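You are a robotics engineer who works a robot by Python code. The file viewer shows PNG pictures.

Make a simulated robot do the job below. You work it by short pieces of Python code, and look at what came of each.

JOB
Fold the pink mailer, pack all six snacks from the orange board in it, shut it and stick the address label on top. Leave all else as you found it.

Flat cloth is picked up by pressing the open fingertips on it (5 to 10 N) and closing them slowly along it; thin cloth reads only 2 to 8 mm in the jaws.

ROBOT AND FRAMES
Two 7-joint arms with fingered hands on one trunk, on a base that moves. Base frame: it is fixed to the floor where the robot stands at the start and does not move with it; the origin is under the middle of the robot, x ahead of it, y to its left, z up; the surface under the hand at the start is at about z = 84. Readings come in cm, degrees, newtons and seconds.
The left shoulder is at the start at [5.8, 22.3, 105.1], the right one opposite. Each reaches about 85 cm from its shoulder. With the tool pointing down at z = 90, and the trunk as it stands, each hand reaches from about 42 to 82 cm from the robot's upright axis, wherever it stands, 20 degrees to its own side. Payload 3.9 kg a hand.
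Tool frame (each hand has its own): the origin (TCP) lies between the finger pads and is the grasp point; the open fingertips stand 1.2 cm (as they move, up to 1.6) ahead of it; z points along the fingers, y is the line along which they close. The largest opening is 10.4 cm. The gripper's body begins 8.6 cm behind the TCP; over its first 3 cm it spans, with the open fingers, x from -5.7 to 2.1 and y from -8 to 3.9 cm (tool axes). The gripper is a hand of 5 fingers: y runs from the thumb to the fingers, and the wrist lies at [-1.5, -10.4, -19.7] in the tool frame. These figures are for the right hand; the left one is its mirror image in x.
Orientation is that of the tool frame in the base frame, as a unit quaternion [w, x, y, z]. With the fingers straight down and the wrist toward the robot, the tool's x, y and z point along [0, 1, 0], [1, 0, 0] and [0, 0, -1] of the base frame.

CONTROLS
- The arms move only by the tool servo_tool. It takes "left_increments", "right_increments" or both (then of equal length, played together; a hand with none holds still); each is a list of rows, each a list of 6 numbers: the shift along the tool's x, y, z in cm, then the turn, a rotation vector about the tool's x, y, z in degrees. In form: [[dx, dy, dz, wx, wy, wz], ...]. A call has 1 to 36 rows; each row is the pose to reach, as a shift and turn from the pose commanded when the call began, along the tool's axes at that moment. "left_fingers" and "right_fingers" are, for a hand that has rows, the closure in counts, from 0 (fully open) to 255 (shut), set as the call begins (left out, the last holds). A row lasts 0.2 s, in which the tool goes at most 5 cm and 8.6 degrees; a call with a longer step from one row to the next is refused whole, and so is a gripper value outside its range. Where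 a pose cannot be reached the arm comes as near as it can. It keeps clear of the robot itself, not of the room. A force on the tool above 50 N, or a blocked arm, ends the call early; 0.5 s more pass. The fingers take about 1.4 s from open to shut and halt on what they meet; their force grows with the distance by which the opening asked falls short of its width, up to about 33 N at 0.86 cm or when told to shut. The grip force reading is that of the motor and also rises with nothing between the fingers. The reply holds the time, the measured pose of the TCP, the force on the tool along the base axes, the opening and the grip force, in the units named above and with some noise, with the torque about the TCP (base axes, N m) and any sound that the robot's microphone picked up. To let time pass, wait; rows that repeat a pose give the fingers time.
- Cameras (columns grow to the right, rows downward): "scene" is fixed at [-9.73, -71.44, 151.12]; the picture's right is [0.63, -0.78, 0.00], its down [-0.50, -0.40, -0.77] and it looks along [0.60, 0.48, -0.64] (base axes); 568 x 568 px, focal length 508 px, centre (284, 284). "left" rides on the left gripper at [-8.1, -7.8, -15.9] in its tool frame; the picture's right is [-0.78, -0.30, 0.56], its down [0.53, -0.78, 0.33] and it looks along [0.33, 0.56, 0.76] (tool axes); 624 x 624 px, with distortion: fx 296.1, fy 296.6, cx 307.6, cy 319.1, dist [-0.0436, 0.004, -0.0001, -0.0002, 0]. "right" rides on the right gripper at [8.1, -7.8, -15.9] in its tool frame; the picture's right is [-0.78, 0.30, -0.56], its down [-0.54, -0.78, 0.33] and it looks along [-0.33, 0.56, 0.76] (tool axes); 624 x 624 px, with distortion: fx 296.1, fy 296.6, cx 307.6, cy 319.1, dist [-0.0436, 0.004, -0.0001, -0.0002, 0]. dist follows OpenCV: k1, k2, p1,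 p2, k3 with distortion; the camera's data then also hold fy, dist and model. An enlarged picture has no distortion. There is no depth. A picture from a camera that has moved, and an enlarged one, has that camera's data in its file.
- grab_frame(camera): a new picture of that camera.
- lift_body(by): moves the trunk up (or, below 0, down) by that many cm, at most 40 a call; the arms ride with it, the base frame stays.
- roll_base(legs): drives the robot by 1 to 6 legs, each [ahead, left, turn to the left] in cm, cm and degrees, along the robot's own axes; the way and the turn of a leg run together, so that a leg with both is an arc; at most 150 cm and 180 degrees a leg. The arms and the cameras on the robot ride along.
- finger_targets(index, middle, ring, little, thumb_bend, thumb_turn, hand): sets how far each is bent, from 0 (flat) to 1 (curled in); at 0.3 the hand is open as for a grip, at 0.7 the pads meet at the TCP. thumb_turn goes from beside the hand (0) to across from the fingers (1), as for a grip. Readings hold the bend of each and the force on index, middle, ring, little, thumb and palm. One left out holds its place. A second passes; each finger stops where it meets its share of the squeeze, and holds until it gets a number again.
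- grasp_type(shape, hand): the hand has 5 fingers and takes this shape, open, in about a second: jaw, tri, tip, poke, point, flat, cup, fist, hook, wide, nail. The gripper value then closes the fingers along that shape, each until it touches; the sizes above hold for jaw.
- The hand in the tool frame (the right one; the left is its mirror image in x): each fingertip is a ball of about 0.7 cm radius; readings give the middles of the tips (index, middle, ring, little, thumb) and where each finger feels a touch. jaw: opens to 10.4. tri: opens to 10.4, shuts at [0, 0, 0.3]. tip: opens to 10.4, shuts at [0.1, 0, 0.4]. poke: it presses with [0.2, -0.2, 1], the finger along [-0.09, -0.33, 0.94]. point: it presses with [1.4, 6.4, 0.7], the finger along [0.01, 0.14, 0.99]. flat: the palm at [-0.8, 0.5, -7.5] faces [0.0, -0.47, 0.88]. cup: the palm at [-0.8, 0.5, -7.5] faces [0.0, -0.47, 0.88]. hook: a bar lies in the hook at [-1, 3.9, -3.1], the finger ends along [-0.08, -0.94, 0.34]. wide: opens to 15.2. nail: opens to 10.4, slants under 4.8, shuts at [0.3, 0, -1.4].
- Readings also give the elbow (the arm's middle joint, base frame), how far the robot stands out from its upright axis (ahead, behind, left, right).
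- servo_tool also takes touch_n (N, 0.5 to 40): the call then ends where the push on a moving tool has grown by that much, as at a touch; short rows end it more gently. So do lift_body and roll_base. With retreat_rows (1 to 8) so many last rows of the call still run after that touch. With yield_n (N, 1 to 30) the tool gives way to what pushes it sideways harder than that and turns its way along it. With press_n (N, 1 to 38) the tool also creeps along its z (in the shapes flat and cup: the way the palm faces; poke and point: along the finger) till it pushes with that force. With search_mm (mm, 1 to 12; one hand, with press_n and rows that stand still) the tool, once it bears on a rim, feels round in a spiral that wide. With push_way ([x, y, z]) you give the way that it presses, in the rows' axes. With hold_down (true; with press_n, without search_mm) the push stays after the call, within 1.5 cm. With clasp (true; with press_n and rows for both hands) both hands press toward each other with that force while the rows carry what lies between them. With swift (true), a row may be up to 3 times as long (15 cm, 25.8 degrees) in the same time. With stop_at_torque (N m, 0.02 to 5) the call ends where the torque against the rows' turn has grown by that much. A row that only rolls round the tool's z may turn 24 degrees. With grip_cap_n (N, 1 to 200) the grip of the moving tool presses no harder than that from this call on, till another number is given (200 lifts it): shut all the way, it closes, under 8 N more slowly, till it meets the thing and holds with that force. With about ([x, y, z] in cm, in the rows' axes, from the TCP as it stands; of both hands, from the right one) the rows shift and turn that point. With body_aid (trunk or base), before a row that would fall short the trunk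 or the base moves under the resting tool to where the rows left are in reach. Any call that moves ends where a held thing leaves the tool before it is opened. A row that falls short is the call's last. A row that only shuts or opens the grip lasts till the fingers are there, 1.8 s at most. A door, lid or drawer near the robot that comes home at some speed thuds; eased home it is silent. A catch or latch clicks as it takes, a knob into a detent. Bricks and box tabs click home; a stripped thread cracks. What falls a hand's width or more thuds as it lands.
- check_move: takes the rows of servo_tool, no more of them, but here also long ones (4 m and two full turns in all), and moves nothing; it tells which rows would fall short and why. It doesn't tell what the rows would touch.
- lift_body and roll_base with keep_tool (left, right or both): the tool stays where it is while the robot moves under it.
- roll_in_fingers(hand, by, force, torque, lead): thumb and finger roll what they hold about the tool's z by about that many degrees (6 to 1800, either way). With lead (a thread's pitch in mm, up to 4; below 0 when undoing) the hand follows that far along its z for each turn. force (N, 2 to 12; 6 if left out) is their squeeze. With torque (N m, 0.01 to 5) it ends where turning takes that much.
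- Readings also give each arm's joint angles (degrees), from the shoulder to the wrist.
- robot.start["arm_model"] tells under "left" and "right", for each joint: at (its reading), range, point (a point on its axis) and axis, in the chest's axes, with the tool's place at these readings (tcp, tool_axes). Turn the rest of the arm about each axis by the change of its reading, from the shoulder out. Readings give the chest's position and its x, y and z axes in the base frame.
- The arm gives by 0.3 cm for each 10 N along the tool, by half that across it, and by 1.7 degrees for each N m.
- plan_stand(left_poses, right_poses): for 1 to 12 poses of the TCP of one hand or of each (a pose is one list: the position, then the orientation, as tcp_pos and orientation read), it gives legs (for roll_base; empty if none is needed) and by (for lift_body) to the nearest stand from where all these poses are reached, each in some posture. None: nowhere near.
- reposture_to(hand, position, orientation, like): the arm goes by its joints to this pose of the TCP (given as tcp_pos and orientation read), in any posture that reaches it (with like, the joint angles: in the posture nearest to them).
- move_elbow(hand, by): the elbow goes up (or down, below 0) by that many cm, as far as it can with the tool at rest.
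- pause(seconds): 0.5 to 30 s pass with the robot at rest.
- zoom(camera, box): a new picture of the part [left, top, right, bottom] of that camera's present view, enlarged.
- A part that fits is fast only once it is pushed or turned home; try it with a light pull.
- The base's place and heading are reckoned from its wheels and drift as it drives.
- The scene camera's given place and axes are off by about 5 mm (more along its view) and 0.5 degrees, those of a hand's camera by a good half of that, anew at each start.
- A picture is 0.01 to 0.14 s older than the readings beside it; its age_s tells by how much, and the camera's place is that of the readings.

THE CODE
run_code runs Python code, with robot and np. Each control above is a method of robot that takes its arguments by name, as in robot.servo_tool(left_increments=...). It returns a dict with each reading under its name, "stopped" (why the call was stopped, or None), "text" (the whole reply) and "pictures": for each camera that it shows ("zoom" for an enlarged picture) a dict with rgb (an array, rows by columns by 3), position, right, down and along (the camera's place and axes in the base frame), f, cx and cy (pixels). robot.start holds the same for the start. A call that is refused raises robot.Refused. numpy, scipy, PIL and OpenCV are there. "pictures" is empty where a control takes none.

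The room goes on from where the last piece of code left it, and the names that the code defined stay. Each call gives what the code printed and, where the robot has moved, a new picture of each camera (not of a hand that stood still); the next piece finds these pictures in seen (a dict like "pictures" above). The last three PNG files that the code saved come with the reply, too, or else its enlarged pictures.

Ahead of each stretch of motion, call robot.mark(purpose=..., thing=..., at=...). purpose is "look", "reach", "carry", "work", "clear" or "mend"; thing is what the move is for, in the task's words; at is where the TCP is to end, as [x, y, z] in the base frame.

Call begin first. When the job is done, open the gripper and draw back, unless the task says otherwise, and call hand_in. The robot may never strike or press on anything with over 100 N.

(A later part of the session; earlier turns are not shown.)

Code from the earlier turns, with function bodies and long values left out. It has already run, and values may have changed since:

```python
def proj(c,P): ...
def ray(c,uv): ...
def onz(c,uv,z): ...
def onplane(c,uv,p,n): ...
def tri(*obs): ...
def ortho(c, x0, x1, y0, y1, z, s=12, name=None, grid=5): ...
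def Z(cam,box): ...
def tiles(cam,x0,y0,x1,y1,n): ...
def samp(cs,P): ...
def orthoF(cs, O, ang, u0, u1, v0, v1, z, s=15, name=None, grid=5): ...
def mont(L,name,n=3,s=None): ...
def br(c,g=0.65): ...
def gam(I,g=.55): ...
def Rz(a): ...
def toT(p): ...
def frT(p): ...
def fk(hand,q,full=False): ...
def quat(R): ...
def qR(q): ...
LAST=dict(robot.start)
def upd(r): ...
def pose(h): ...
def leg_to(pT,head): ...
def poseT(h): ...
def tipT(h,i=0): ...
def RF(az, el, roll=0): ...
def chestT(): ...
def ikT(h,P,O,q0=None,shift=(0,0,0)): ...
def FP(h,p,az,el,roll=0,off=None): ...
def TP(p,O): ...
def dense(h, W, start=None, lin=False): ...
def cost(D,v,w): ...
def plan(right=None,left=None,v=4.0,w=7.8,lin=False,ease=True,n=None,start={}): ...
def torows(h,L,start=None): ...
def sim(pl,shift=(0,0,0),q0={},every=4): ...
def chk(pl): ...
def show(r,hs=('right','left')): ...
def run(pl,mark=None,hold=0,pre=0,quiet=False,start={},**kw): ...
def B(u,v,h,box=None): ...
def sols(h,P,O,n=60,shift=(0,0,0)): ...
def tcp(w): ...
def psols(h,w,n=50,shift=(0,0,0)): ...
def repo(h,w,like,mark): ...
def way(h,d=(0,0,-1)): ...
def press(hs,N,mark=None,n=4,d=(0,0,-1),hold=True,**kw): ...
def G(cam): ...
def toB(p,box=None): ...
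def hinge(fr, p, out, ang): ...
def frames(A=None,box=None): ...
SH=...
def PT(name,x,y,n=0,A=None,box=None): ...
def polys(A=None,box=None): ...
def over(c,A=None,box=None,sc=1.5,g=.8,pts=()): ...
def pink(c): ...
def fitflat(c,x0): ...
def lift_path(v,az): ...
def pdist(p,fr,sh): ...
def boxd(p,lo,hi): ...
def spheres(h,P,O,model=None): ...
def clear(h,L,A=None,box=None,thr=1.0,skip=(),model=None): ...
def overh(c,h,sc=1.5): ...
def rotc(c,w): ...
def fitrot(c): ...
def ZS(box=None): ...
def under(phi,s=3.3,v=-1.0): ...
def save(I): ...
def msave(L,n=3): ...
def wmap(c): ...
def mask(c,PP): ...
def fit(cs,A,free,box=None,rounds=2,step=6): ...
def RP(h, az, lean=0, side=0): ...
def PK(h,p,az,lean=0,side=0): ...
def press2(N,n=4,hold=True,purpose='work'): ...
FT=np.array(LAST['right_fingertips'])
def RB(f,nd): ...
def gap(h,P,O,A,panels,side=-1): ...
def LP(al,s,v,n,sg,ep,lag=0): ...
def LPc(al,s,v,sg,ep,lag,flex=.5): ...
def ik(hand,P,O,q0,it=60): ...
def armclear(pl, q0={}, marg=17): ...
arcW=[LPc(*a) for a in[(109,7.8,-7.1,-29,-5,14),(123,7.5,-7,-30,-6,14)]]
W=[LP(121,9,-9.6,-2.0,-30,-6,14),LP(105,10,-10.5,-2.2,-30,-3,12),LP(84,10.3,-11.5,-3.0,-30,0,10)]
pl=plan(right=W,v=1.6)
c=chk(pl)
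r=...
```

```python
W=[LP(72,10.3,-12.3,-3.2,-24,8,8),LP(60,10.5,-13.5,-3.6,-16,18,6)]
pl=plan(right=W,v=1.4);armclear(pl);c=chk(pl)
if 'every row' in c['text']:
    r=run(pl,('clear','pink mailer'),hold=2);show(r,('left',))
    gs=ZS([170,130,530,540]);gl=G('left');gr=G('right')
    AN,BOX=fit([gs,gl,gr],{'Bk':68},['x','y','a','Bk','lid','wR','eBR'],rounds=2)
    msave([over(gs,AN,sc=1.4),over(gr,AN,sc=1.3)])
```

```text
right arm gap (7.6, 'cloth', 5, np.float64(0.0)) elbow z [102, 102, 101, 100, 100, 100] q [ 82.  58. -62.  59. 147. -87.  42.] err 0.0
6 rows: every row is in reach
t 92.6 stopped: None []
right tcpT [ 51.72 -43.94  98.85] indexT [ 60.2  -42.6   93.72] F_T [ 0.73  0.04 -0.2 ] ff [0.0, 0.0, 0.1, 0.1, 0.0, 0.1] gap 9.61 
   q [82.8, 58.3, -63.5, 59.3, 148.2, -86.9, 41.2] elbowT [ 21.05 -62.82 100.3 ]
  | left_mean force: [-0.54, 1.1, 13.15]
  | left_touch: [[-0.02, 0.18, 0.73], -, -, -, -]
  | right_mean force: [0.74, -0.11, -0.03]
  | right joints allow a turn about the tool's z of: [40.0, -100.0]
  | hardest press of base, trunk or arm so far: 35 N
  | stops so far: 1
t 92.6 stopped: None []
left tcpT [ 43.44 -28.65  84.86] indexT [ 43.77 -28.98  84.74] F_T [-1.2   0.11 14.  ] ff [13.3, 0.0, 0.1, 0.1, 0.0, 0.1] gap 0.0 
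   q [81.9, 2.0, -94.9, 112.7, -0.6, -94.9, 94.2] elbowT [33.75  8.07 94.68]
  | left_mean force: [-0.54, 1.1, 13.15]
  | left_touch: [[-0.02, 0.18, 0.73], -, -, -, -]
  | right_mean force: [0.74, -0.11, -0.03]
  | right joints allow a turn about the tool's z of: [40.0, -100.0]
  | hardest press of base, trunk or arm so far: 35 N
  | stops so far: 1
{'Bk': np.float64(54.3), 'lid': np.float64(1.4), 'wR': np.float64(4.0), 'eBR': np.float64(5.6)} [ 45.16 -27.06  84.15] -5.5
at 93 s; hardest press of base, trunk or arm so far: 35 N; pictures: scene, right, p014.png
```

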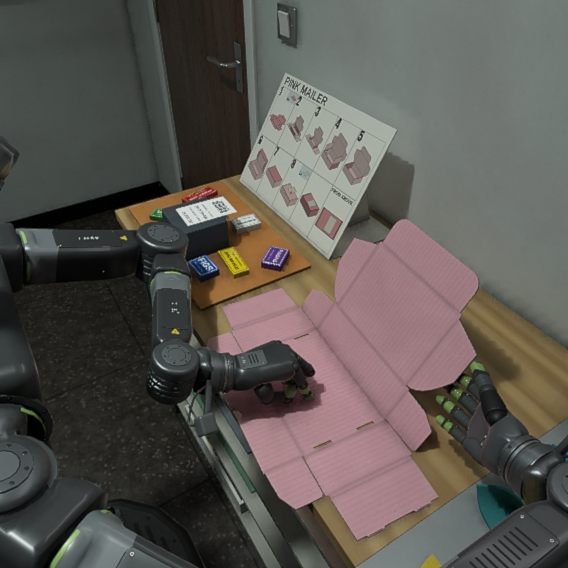

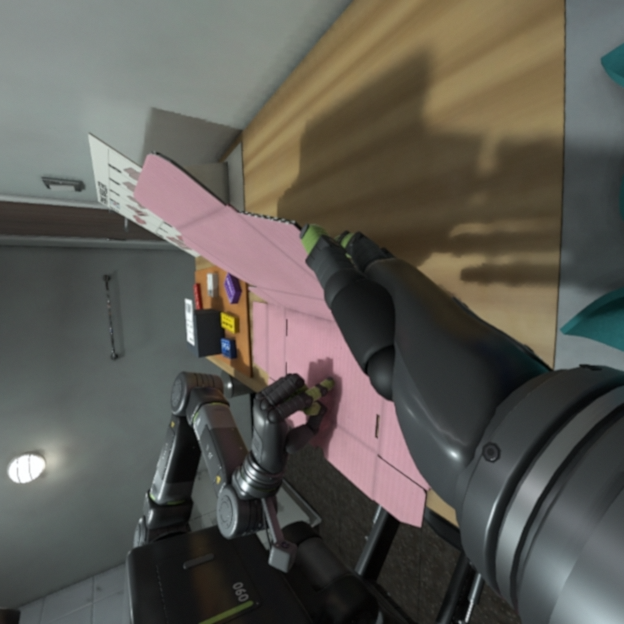

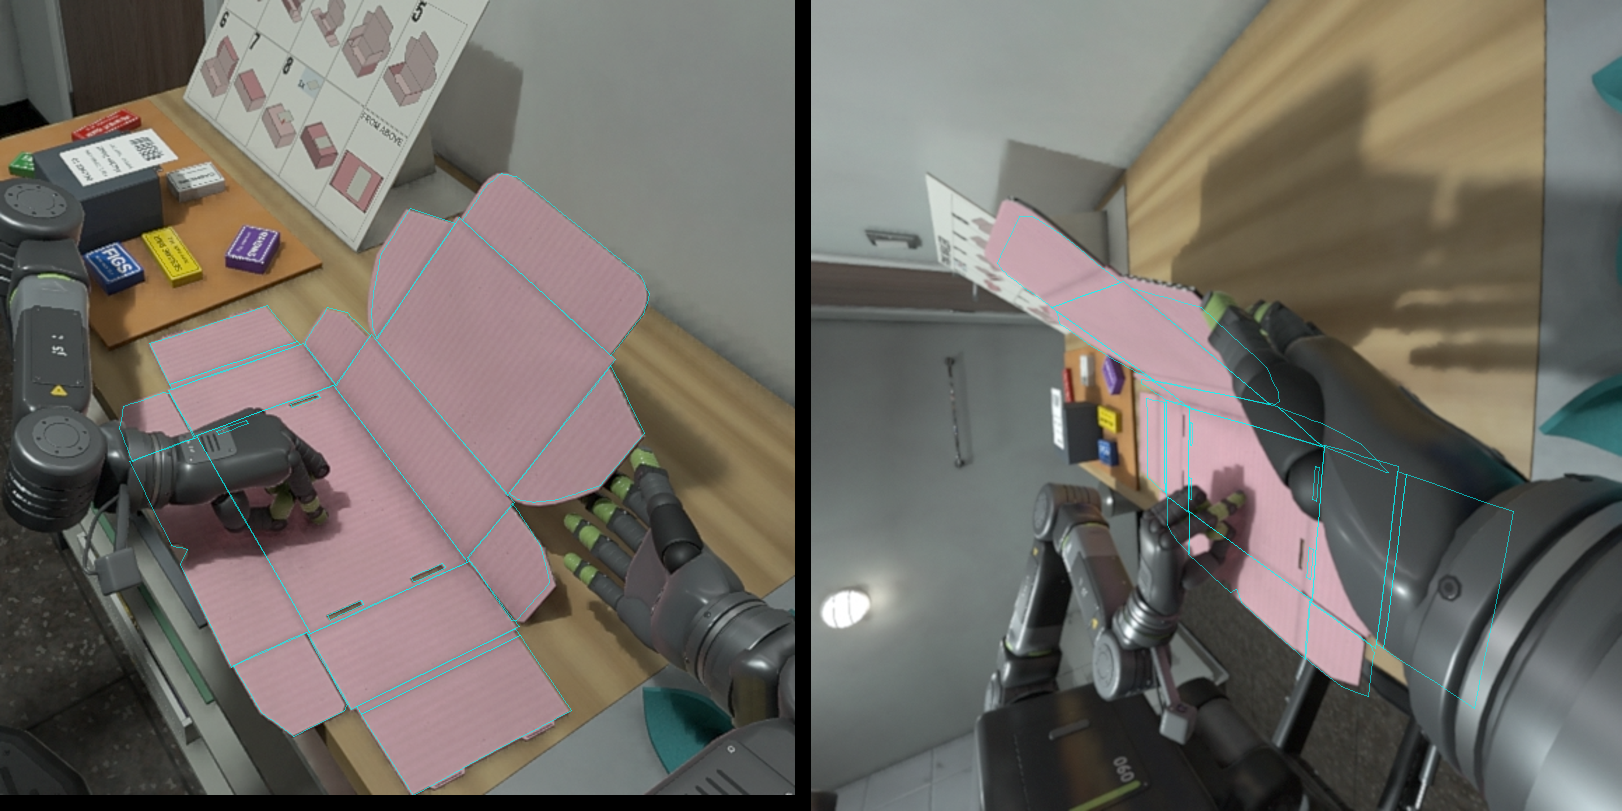

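```python
wl=PK('left',B(-7.6,-1,.65),-20,13)
for al in(140,144,148):clear('left',[tcp(wl)],{'Bk':al,'lid':2},thr=2,skip=('floor','F'))
plh=plan(left=[PK('left',tipT('left')+[-.5,0,1.0],-14,13),PK('left',B(-7,-1,1.6),-20,13),PK('left',B(-7.6,-1,1.25),-20,13)],v=2.5);chk(plh)
arcA=[LPc(*a) for a in[(58,10.8,-9.5,-15,14,8),(76,9.8,-6.5,-22,4,12),(98,8.2,-4,-27,-8,12),(120,7.4,-3,-30,-15,9),(143,7.2,-2.8,-32,-22,5)]]
pl=plan(right=arcA,v=2.0);armclear(pl);c=chk(pl);clear('right',pl['right'],skip=list(SH))
arcB=[LPc(*a) for a in[(160,7.1,-2.8,-33,-27,3),(176,7.0,-2.8,-34,-31,1)]]
plb=plan(right=arcB,v=1.2,start={'right':pl['right'][-1]});sim(plb,every=9);clear('right',plb['right'][-1:],{'Bk':176},thr=1.5)
```

```text
left clear<2: {'tip/table': (0.1, 0), 'thumb/table': (1.1, 0), 'knuck/lid': (1.2, 0), 'dip/table': (1.7, 0), 'mcp/lid': (1.7, 0), 'mcp/flap': (1.9, 0)}
left clear<2: {'knuck/lid': (-0.0, 0), 'tip/table': (0.1, 0), 'mcp/lid': (0.4, 0), 'mcp/flap': (0.6, 0), 'palm/flap': (0.7, 0), 'palm/lid': (0.9, 0), 'knuck/flap': (0.9, 0), 'thumb/table': (1.1, 0), 'dip/table': (1.7, 0)}
left clear<2: {'knuck/lid': (-1.1, 0), 'mcp/lid': (-1.0, 0), 'palm/flap': (-0.8, 0), 'palm/lid': (-0.4, 0), 'mcp/flap': (-0.3, 0), 'tip/table': (0.1, 0), 'knuck/flap': (0.1, 0), 'wrist/flap': (0.3, 0), 'prox/lid': (1.0, 0), 'thumb/table': (1.1, 0), 'dip/table': (1.7, 0)}
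5 rows: every row is in reach
58 -4.02 {'lid': (2.4, 'tip'), 'wR': (-0.5, 'thumb')}
76 -3.69 {'lid': (1.7, 'thumb'), 'wR': (-0.5, 'thumb')}
98 -2.23 {'wR': (-0.2, 'thumb'), 'lid': (0.1, 'tip'), 'Bk': (0.0, 'tip')}
120 -1.6 {'wR': (0.8, 'thumb'), 'lid': (0.2, 'tip'), 'Bk': (0.0, 'tip')}
143 -1.18 {'wR': (1.5, 'thumb'), 'lid': (0.1, 'tip'), 'Bk': (0.0, 'tip')}
right arm gap (6.7, 'cloth', 2, np.float64(0.0)) elbow z [99, 99, 99, 99, 99, 99, 99, 99, 99, 99, 99, 99, 100, 100, 100] q [ 70.  74. -56. 110. 121. -65.  -4.] err 0.0
15 rows: every row is in reach
right clear<1: {}
160 -1.05 {'wR': (2.2, 'thumb'), 'lid': (0.0, 'tip'), 'Bk': (0.0, 'tip')}
176 -1.02 {'wR': (3.0, 'thumb'), 'lid': (0.0, 'tip'), 'Bk': (0.1, 'tip')}
right 0 [ 73.  76. -61. 113. 119. -61.  -7.] err 0.0 elbow [ 12. -67. 101.] wrist [ 38. -52. 104.]
right 5 [ 64.  85. -66. 128.  95. -35. -13.] err 0.0 elbow [  7. -68. 103.] wrist [ 30. -49.  99.]
right clear<1.5: {'tip/lid': (0.1, 0), 'tip/Bk': (0.2, 0), 'tip/floor': (0.6, 0), 'tip/table': (0.8, 0), 'fing/lid': (1.2, 0), 'fing/Bk': (1.4, 0)}
at 93 s; hardest press of base, trunk or arm so far: 35 N; pictures: scene
```

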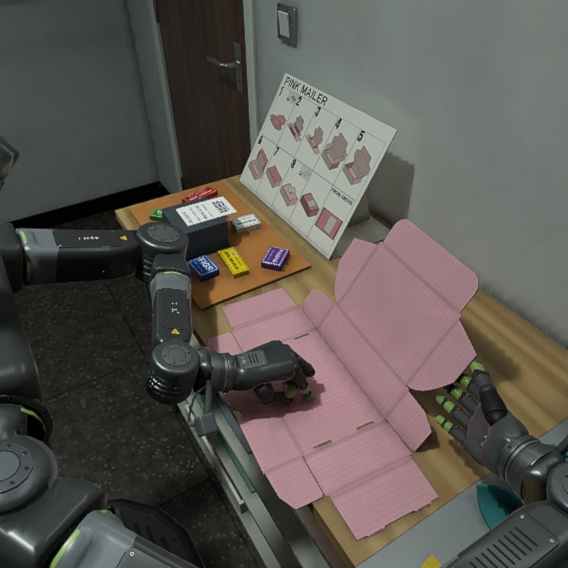

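```python
pre=[LP(54,10.6,-13.3,-4.7,-15,14,9),LP(54,10.8,-10,-4.9,-15,13,9)]
plp=plan(right=pre,v=1.5,ease=False)
for P,O in plp['right']:print(gap('right',P,O,AN,('Bk','lid','wR','eBR')))
arcA=[LPc(*a) for a in[(76,9.8,-6.5,-22,4,12),(98,8.2,-4,-27,-8,12),(120,7.4,-3,-30,-15,9),(141,7.2,-2.8,-32,-22,5)]]
pl=plan(right=pre+arcA,v=2.0);armclear(pl);c=chk(pl);clear('right',pl['right'],skip=list(SH))
if 'every row' in c['text']:
    r=run(plh,('reach','pink mailer'),quiet=True)
    r=press(('left',),14,('work','pink mailer'),n=5)
    r=run(pl,('work','pink mailer'),hold=1);show(r,('left',))
    gs=ZS([150,170,510,540]);gl=G('left');gr=G('right')
    AN,BOX=fit([gs,gl,gr],{'Bk':140},['x','y','a','Bk','lid'],rounds=2)
    msave([over(gs,AN,sc=1.4),over(gr,AN,sc=1.3)])
```

```text
{'wR': (2.61, 'fing')}
{'wR': (2.85, 'thumb')}
{'wR': (2.63, 'thumb')}
{'lid': (3.56, 'tip'), 'wR': (1.33, 'thumb')}
76 -3.69 {'lid': (1.7, 'thumb'), 'wR': (-0.5, 'thumb')}
98 -2.23 {'wR': (-0.2, 'thumb'), 'lid': (0.1, 'tip'), 'Bk': (0.0, 'tip')}
120 -1.6 {'wR': (0.8, 'thumb'), 'lid': (0.2, 'tip'), 'Bk': (0.0, 'tip')}
141 -1.18 {'wR': (1.5, 'thumb'), 'lid': (0.1, 'tip'), 'Bk': (0.0, 'tip')}
right arm gap (7.0, 'cloth', 3, np.float64(0.0)) elbow z [99, 99, 99, 99, 99, 99, 99, 99, 99, 99, 99, 99, 99, 99, 100, 100, 100] q [ 72.  73. -57. 109. 121. -67.  -3.] err 0.0
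17 rows: every row is in reach
right clear<1: {}
t 95.2 stopped: None []
left tcpT [ 37.33 -26.69  85.02] indexT [ 37.45 -26.96  84.89] F_T [-2.37  2.89 14.3 ] ff [13.7, 0.0, 0.0, 0.0, 0.0, 0.0] gap 0.0 
   q [81.3, 5.1, -96.8, 125.2, 0.1, -98.0, 93.0] elbowT [33.81  9.66 94.45]
  | left_mean force: [-0.09, 1.21, 10.5]
  | left_touch: [[-0.21, -0.02, 0.83], -, -, -, -]
  | right_mean force: [0.19, 0.06, -0.12]
  | left joints allow a turn about the tool's z of: [130.0, -40.0]
  | hardest press of base, trunk or arm so far: 35 N
  | stops so far: 1
t 99.3 stopped: None []
right tcpT [ 38.19 -35.93  89.09] indexT [ 45.59 -29.67  91.53] F_T [ 3.35 -0.22  4.3 ] ff [0.1, 0.8, 0.9, 2.9, 0.1, 0.0] gap 9.61 
   q [66.6, 71.7, -50.7, 109.4, 118.8, -68.1, -0.8] elbowT [ 13.09 -66.48  99.64]
  | left_touch: [[-0.18, -0.1, 0.67], -, -, -, -]
  | right_touch: [-, [-1.1, 10.33, -1.48], [-3.31, 9.49, -2.03], [-5.48, 7.32, -3.07], -]
  | right joints allow a turn about the tool's z of: [200.0, -100.0]
  | hardest press of base, trunk or arm so far: 35 N
  | stops so far: 1
t 99.3 stopped: None []
left tcpT [ 37.59 -26.88  84.96] indexT [ 37.65 -27.09  84.73] F_T [ 4.24 -0.65 15.3 ] ff [15.0, 0.0, 0.0, 0.0, 0.0, 0.0] gap 0.0 
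   q [81.3, 5.1, -96.7, 124.9, -0.1, -97.9, 93.0] elbowT [33.81  9.66 94.45]
  | left_touch: [[-0.18, -0.1, 0.67], -, -, -, -]
  | right_touch: [-, [-1.1, 10.33, -1.48], [-3.31, 9.49, -2.03], [-5.48, 7.32, -3.07], -]
  | right joints allow a turn about the tool's z of: [200.0, -100.0]
  | hardest press of base, trunk or arm so far: 35 N
  | stops so far: 1
{'Bk': np.float64(138.8), 'lid': np.float64(0.7)} [ 45.21 -26.88  84.15] -4.5
at 100 s; hardest press of base, trunk or arm so far: 35 N; pictures: scene, right, left, p015.png
```

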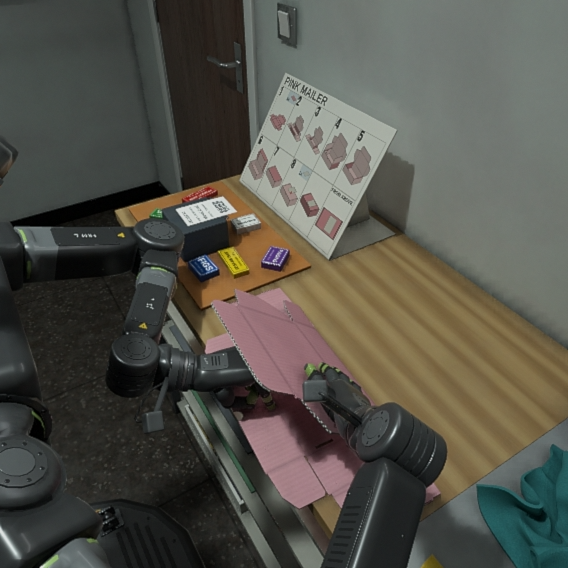

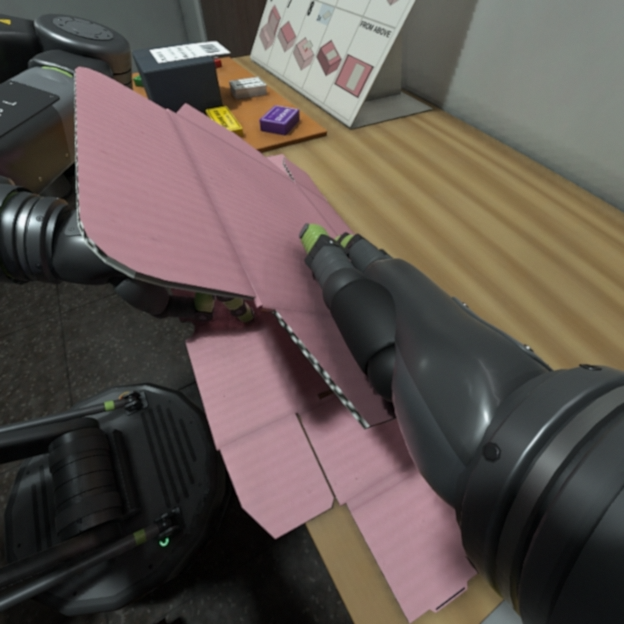

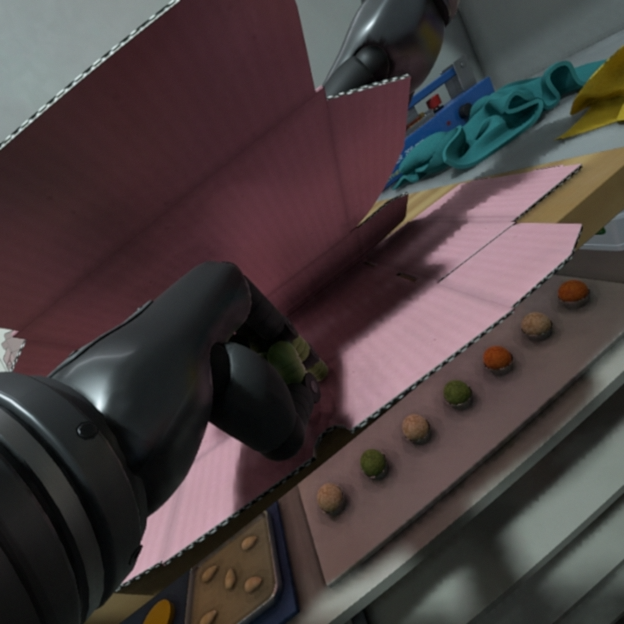

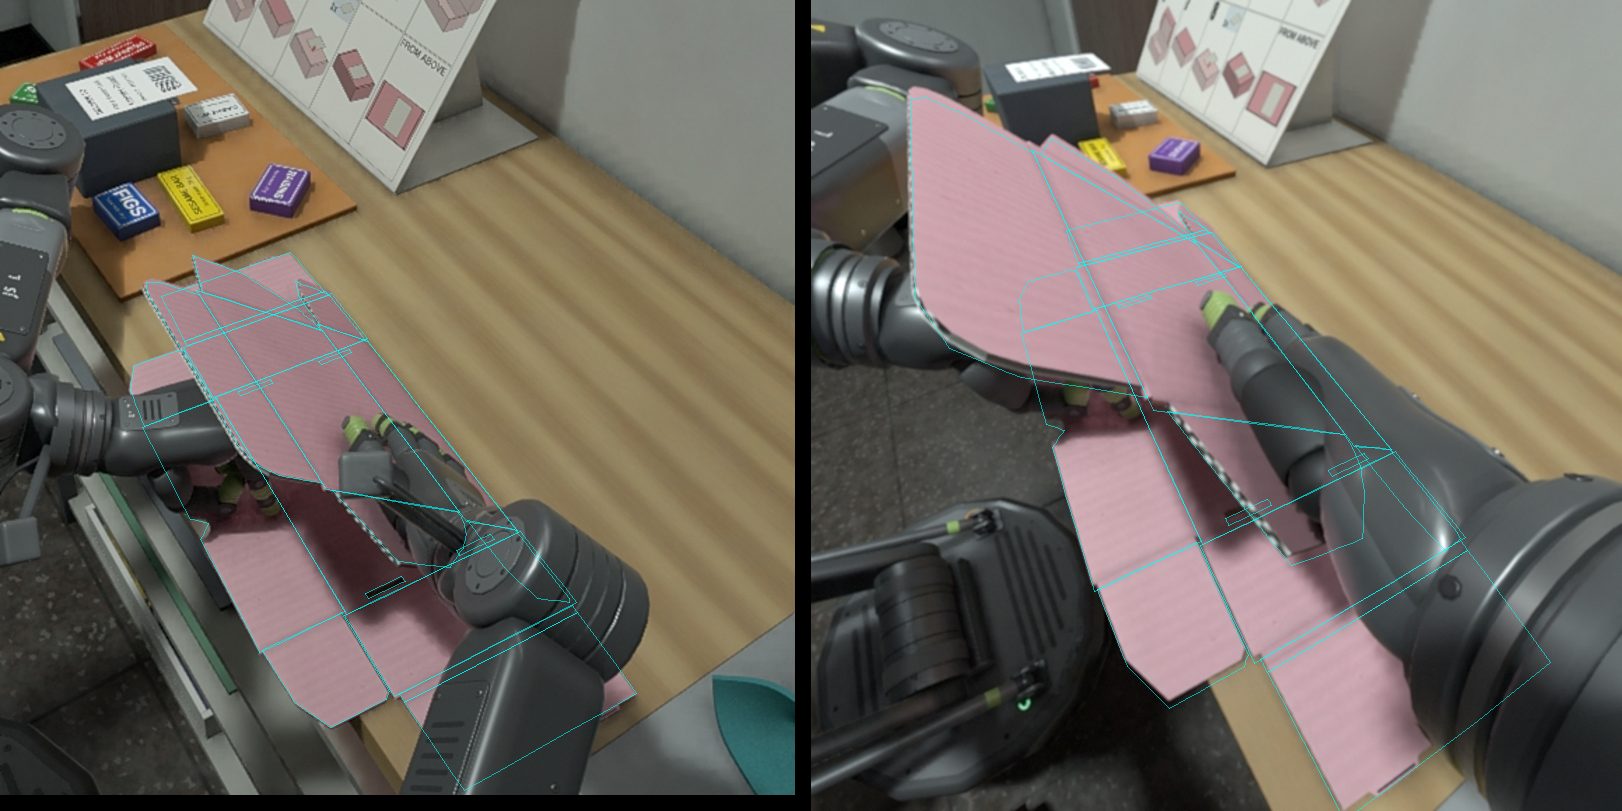

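```python
Wl=[PK('left',tipT('left')+[-1.2,.8,1.0],-22,13),PK('left',B(-11,6,1.7),-40,13),PK('left',B(-11,18.5,2),-65,13)]
pl=plan(left=Wl,right=[LPc(148,7.2,-2.8,-32,-23,4)],v=3.6)
N=len(pl['left']);pl['right']=[tcp(LPc(a,7.2,-2.8,-32,-22.5,4)) for a in np.interp(np.arange(N),[0,1,N-1],[143,144.5,148])]
armclear(pl);c=chk(pl);clear('left',pl['left'],[{'Bk':a-2,'lid':1} for a in np.interp(np.arange(N),[0,1,N-1],[143,144.5,148])],thr=1.2)
clear('left',pl['left'][-1:]*3,[{'Bk':a} for a in(155,165,178)],thr=2)
```

```text
148 -1.13 {'wR': (1.5, 'thumb'), 'lid': (0.0, 'tip'), 'Bk': (0.0, 'tip')}
143.0 -1.14 {'wR': (1.4, 'thumb'), 'lid': (0.0, 'tip'), 'Bk': (0.0, 'tip')}
144.5 -1.14 {'wR': (1.4, 'thumb'), 'lid': (0.0, 'tip'), 'Bk': (0.0, 'tip')}
145.08333333333334 -1.14 {'wR': (1.4, 'thumb'), 'lid': (0.0, 'tip'), 'Bk': (0.0, 'tip')}
145.66666666666666 -1.14 {'wR': (1.4, 'thumb'), 'lid': (0.0, 'tip'), 'Bk': (0.0, 'tip')}
146.25 -1.14 {'wR': (1.4, 'thumb'), 'lid': (0.0, 'tip'), 'Bk': (0.0, 'tip')}
146.83333333333334 -1.14 {'wR': (1.4, 'thumb'), 'lid': (0.0, 'tip'), 'Bk': (0.0, 'tip')}
147.41666666666666 -1.14 {'wR': (1.4, 'thumb'), 'lid': (0.0, 'tip'), 'Bk': (0.0, 'tip')}
148.0 -1.14 {'wR': (1.4, 'thumb'), 'lid': (0.0, 'tip'), 'Bk': (0.0, 'tip')}
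right arm gap (6.9, 'cloth', 0, np.float64(0.0)) elbow z [99, 99, 99, 99, 99, 99, 99, 99] q [ 63.  75. -51. 113. 118. -62.  -8.] err 0.0
left arm gap (1.4, 'disp', 1, np.float64(0.0)) elbow z [94, 95, 97, 99, 101, 104, 106, 107] q [ 113.   64. -123.  134.   16.   -2.   68.] err 0.0
8 rows: every row is in reach
left clear<1.2: {'knuck/wL': (0.2, 3), 'knuck/lid': (0.5, 2), 'tip/F': (0.8, 0), 'knuck/flap': (0.8, 1), 'tip/table': (1.0, 0), 'tip/eFL': (1.0, 4)}
left clear<2: {'tip/eFL': (1.4, 0), 'tip/table': (1.4, 0)}
at 100 s; hardest press of base, trunk or arm so far: 35 N; pictures: scene
```

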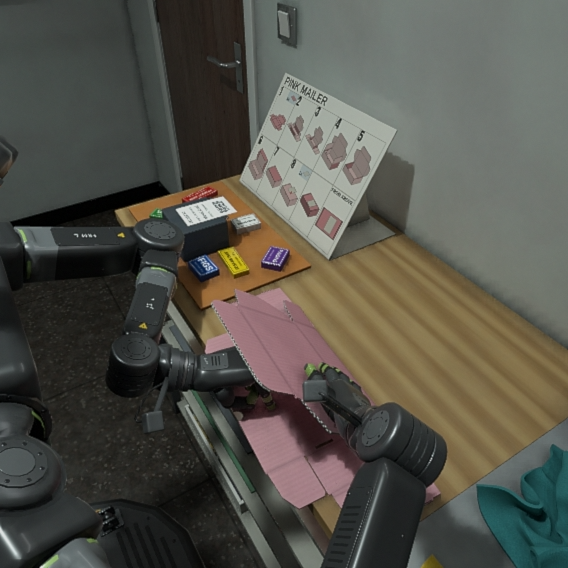

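```python
r=run(pl,('clear','pink mailer','left'))
if not r['stopped']:
    gs=ZS([150,170,510,540]);gr=G('right')
    AN,b=fit([gs,gr],{'Bk':146},['x','y','a','Bk'],rounds=1)
    if np.linalg.norm(b['c']-BOX['c'])<1.5:
        BOX=b
        pl=plan(right=[LPc(163,7.0,-2.8,-33,-27,2),LPc(180,6.8,-2.8,-34,-31,0)],v=.8);armclear(pl);c=chk(pl)
        if 'every row' in c['text']:
            r=run(pl,('work','pink mailer'),hold=3,touch_n=10)
            gs=ZS([150,170,510,540]);gl=G('left');gr=G('right')
            AN,BOX=fit([gs,gl,gr],{'Bk':175},['x','y','a','Bk','lid'],rounds=2)
    msave([over(gs,AN,sc=1.4),over(gr,AN,sc=1.3)])
```

```text
t 101.8 stopped: None []
right tcpT [ 37.5  -35.73  87.15] indexT [ 44.46 -29.19  90.32] F_T [ 0.39 -0.82  2.5 ] ff [1.1, 1.5, 0.0, 0.1, 0.4, 0.0] gap 0.0 
   q [62.2, 74.5, -50.4, 112.9, 117.9, -61.9, -7.9] elbowT [ 11.47 -67.15  99.96]
left tcpT [35.98 -7.15 85.67] indexT [35.87 -7.34 85.43] F_T [ 1.26  0.01 -0.1 ] ff [0.1, 0.1, 0.1, 0.0, 0.0, 0.0] gap 0.0 
   q [112.3, 63.8, -123.7, 133.0, 15.0, -1.1, 68.1] elbowT [ 18.48  37.25 107.44]
  | right_touch: [[1.23, 9.38, -2.05], [-0.97, 10.31, -1.55], -, -, [4.08, 5.47, -4.06]]
  | left joints allow a turn about the tool's z of: [250.0, -30.0]
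  | right joints allow a turn about the tool's z of: [200.0, -160.0]
  | hardest press of base, trunk or arm so far: 35 N
  | stops so far: 1
{'Bk': np.float64(139.0)} [ 43.06 -25.89  84.15] -7.7
at 102 s; hardest press of base, trunk or arm so far: 35 N; pictures: scene, right, left, p016.png
```

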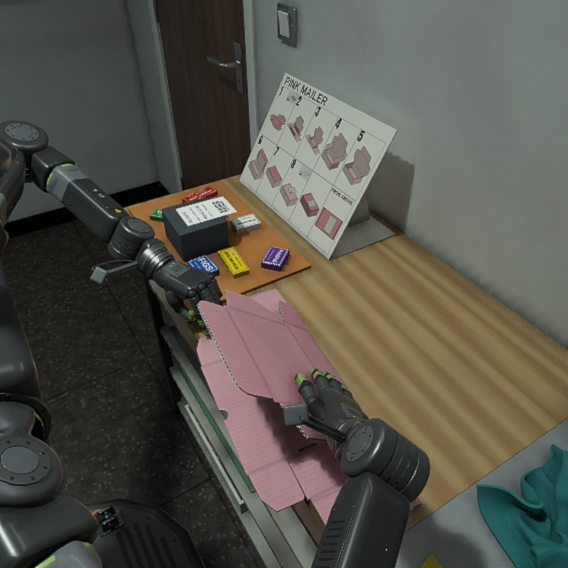

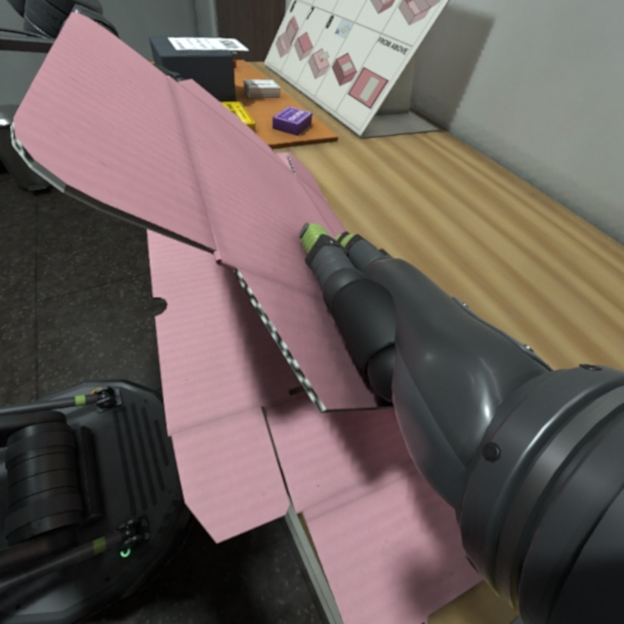

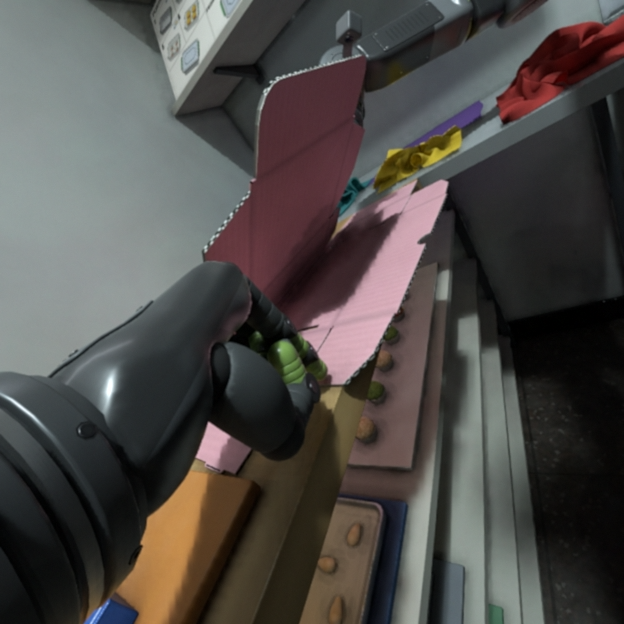

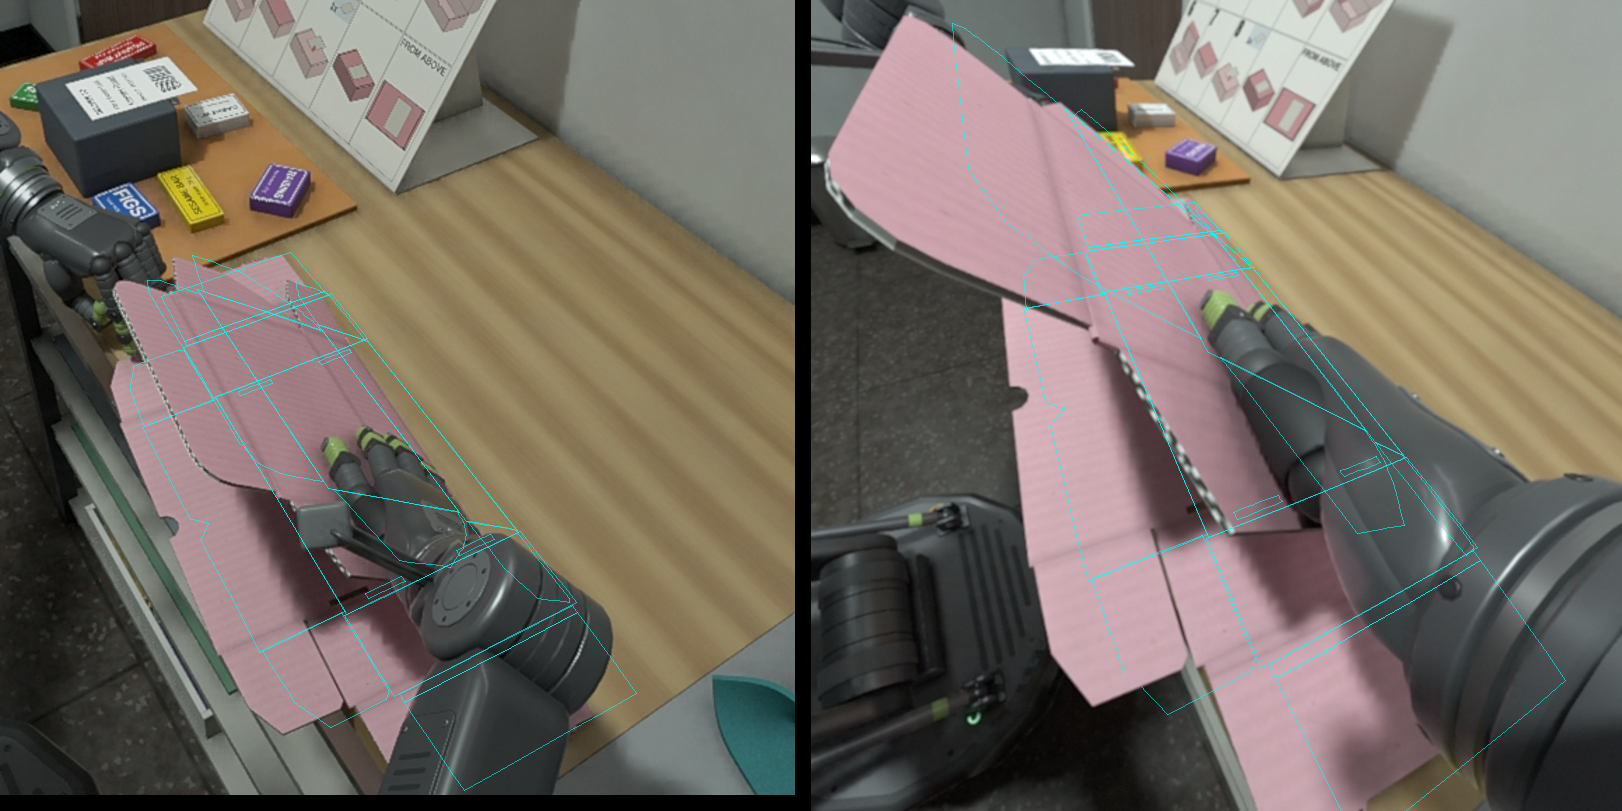

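```python
gs=ZS([150,170,510,540]);gl=G('left');gr=G('right')
AN,BOX=fit([gs,gl,gr],{'Bk':139},['x','y','a','Bk','lid'],b,rounds=1)
o,es,ev,nn=frames(AN)['Bk']
for i in range(5):d=tipT('right',i)-o;print(i,np.array([d@es,d@ev,d@nn]))
d=tipT('right',1)-o;s0,v0=d@es,d@ev
pl=plan(right=[LPc(152,s0-.65,v0,-30,-25,-2),LPc(166,s0-1.0,v0,-31,-28,-2),LPc(180,s0-1.1,v0,-32,-31,-1)],v=.7);armclear(pl);c=chk(pl)
print([ (P+O@FT[1]).round(1) for P,O in pl['right']])
if 'every row' in c['text']:
    r=run(pl,('work','pink mailer'),hold=3,touch_n=12)
    gs=ZS([150,170,510,540]);gl=G('left');gr=G('right')
    AN,BOX=fit([gs,gl,gr],{'Bk':172},['x','y','a','Bk','lid'],rounds=2)
    msave([over(gs,AN,sc=1.4),over(gr,AN,sc=1.3)])
```

```text
{'Bk': np.float64(138.8), 'lid': np.float64(0.5)} [ 43.11 -25.93  84.15] -7.7
0 [ 8.07 -3.05 -1.14]
1 [ 5.61 -3.31 -1.24]
2 [ 4.2  -5.16 -1.45]
3 [ 3.53 -8.49 -1.54]
4 [12.96 -5.41 -1.17]
152 -1.25 {'wR': (1.6, 'thumb'), 'lid': (0.0, 'tip'), 'Bk': (0.3, 'tip'), 'eBR': (2.9, 'fing')}
166 -1.19 {'wR': (2.2, 'thumb'), 'lid': (0.0, 'tip'), 'Bk': (0.3, 'tip'), 'eBR': (3.2, 'fing')}
180 -1.08 {'wR': (2.7, 'thumb'), 'Bk': (0.2, 'tip'), 'lid': (0.0, 'tip'), 'eBR': (3.4, 'fing')}
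right arm gap (7.3, 'cloth', 0, np.float64(0.0)) elbow z [99, 99, 100, 100, 101, 101, 101] q [ 51.  84. -56. 128.  87. -31. -13.] err 0.0
7 rows: every row is in reach
[array([ 46.2, -29.6,  88.5]), array([ 46. , -29.7,  87.8]), array([ 45.8, -29.6,  87.2]), array([ 45.6, -29.6,  86.6]), array([ 45.4, -29.6,  85.9]), array([ 45.3, -29.6,  85.5]), array([ 45.2, -29.6,  85.2])]
t 104.0 stopped: stopped in row 4 (right hand): the force on the tool changed by as much as was asked; the commanded pose now lies on the row's line, as far along as the tool got []
right tcpT [ 37.91 -36.4   85.13] indexT [ 43.49 -29.46  89.51] F_T [ 0.14 -1.33  7.6 ] ff [4.3, 1.1, 0.0, 0.1, 1.2, 0.0] gap 9.59 
   q [56.7, 79.5, -49.8, 119.1, 112.5, -49.6, -19.1] elbowT [  9.01 -67.99 100.89]
  | right_touch: [[1.06, 9.4, -1.85], [-1.05, 10.07, -1.22], -, -, [4.22, 5.28, -4.06]]
  | right joints allow a turn about the tool's z of: [160.0, -170.0]
  | hardest press of base, trunk or arm so far: 35 N
  | stops so far: 1
  | stopped in row 4 (right hand): the force on the tool changed by as much as was asked; the commanded pose now lies on the row's line, as far along as the tool got
{'Bk': np.float64(142.5), 'lid': np.float64(11.4)} [ 42.93 -26.15  84.15] -8.1
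at 104 s; hardest press of base, trunk or arm so far: 35 N; pictures: scene, right, p017.png
```

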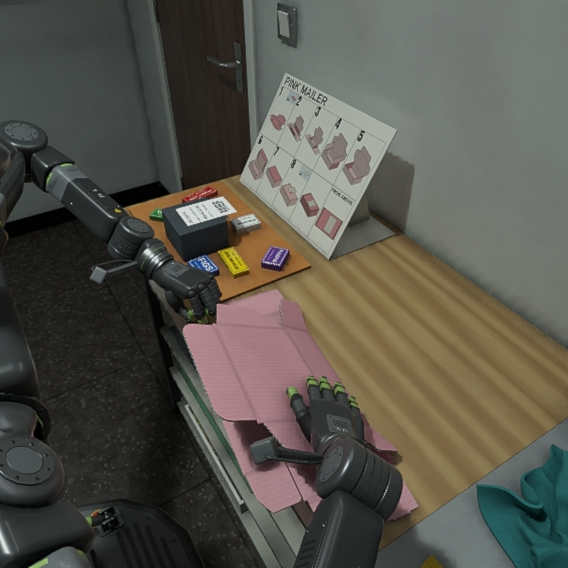

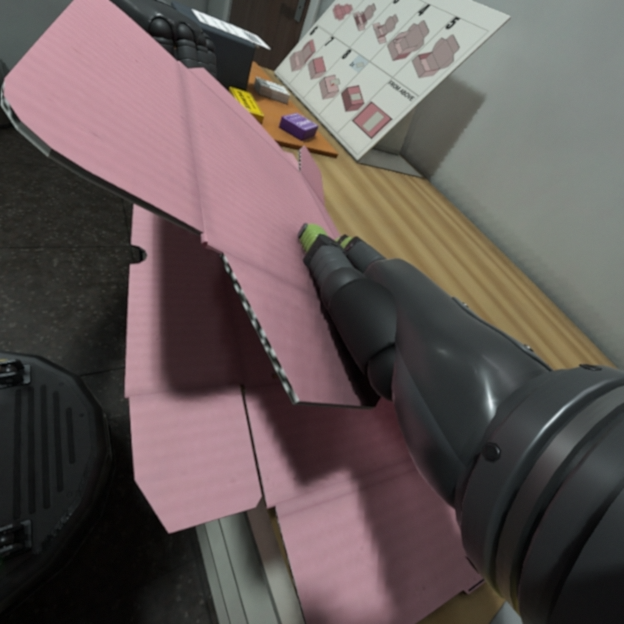

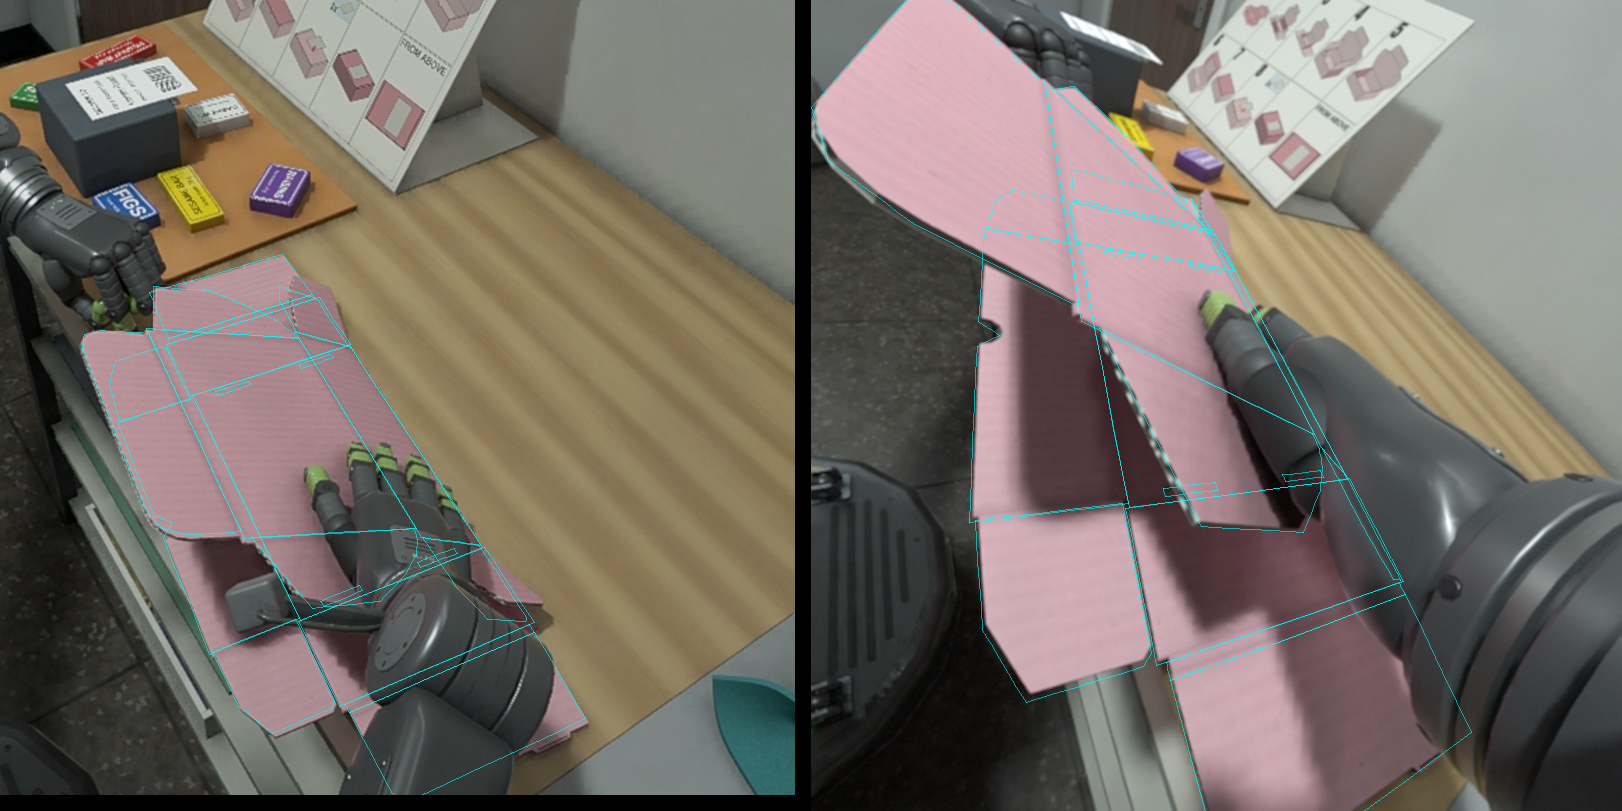

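```python
gs=ZS([150,170,510,540]);gl=G('left');gr=G('right')
AN,BOX=fit([gs,gl,gr],dict(AN,eBL=-25,eBR=-25),['x','y','a','Bk','lid','eBL','eBR','wR','wL'],rounds=2)
a=ZS([255,275,325,345]);b_=ZS([350,410,430,490]);c_=Z('right',[280,130,340,210]);d_=Z('left',[230,140,450,360])
msave([over(a,AN,sc=1.2),over(b_,AN,sc=1.2)]);msave([over(c_,AN,sc=1.2),over(d_,AN,sc=1.2,g=.55)])
```

```text
{'Bk': np.float64(142.7), 'lid': np.float64(11.0), 'eBL': np.float64(-13.7), 'eBR': np.float64(-13.7), 'wR': np.float64(3.0), 'wL': np.float64(2.2)} [ 42.95 -26.19  84.15] -8.2
at 104 s; hardest press of base, trunk or arm so far: 35 N; pictures: p018.png, p019.png
```

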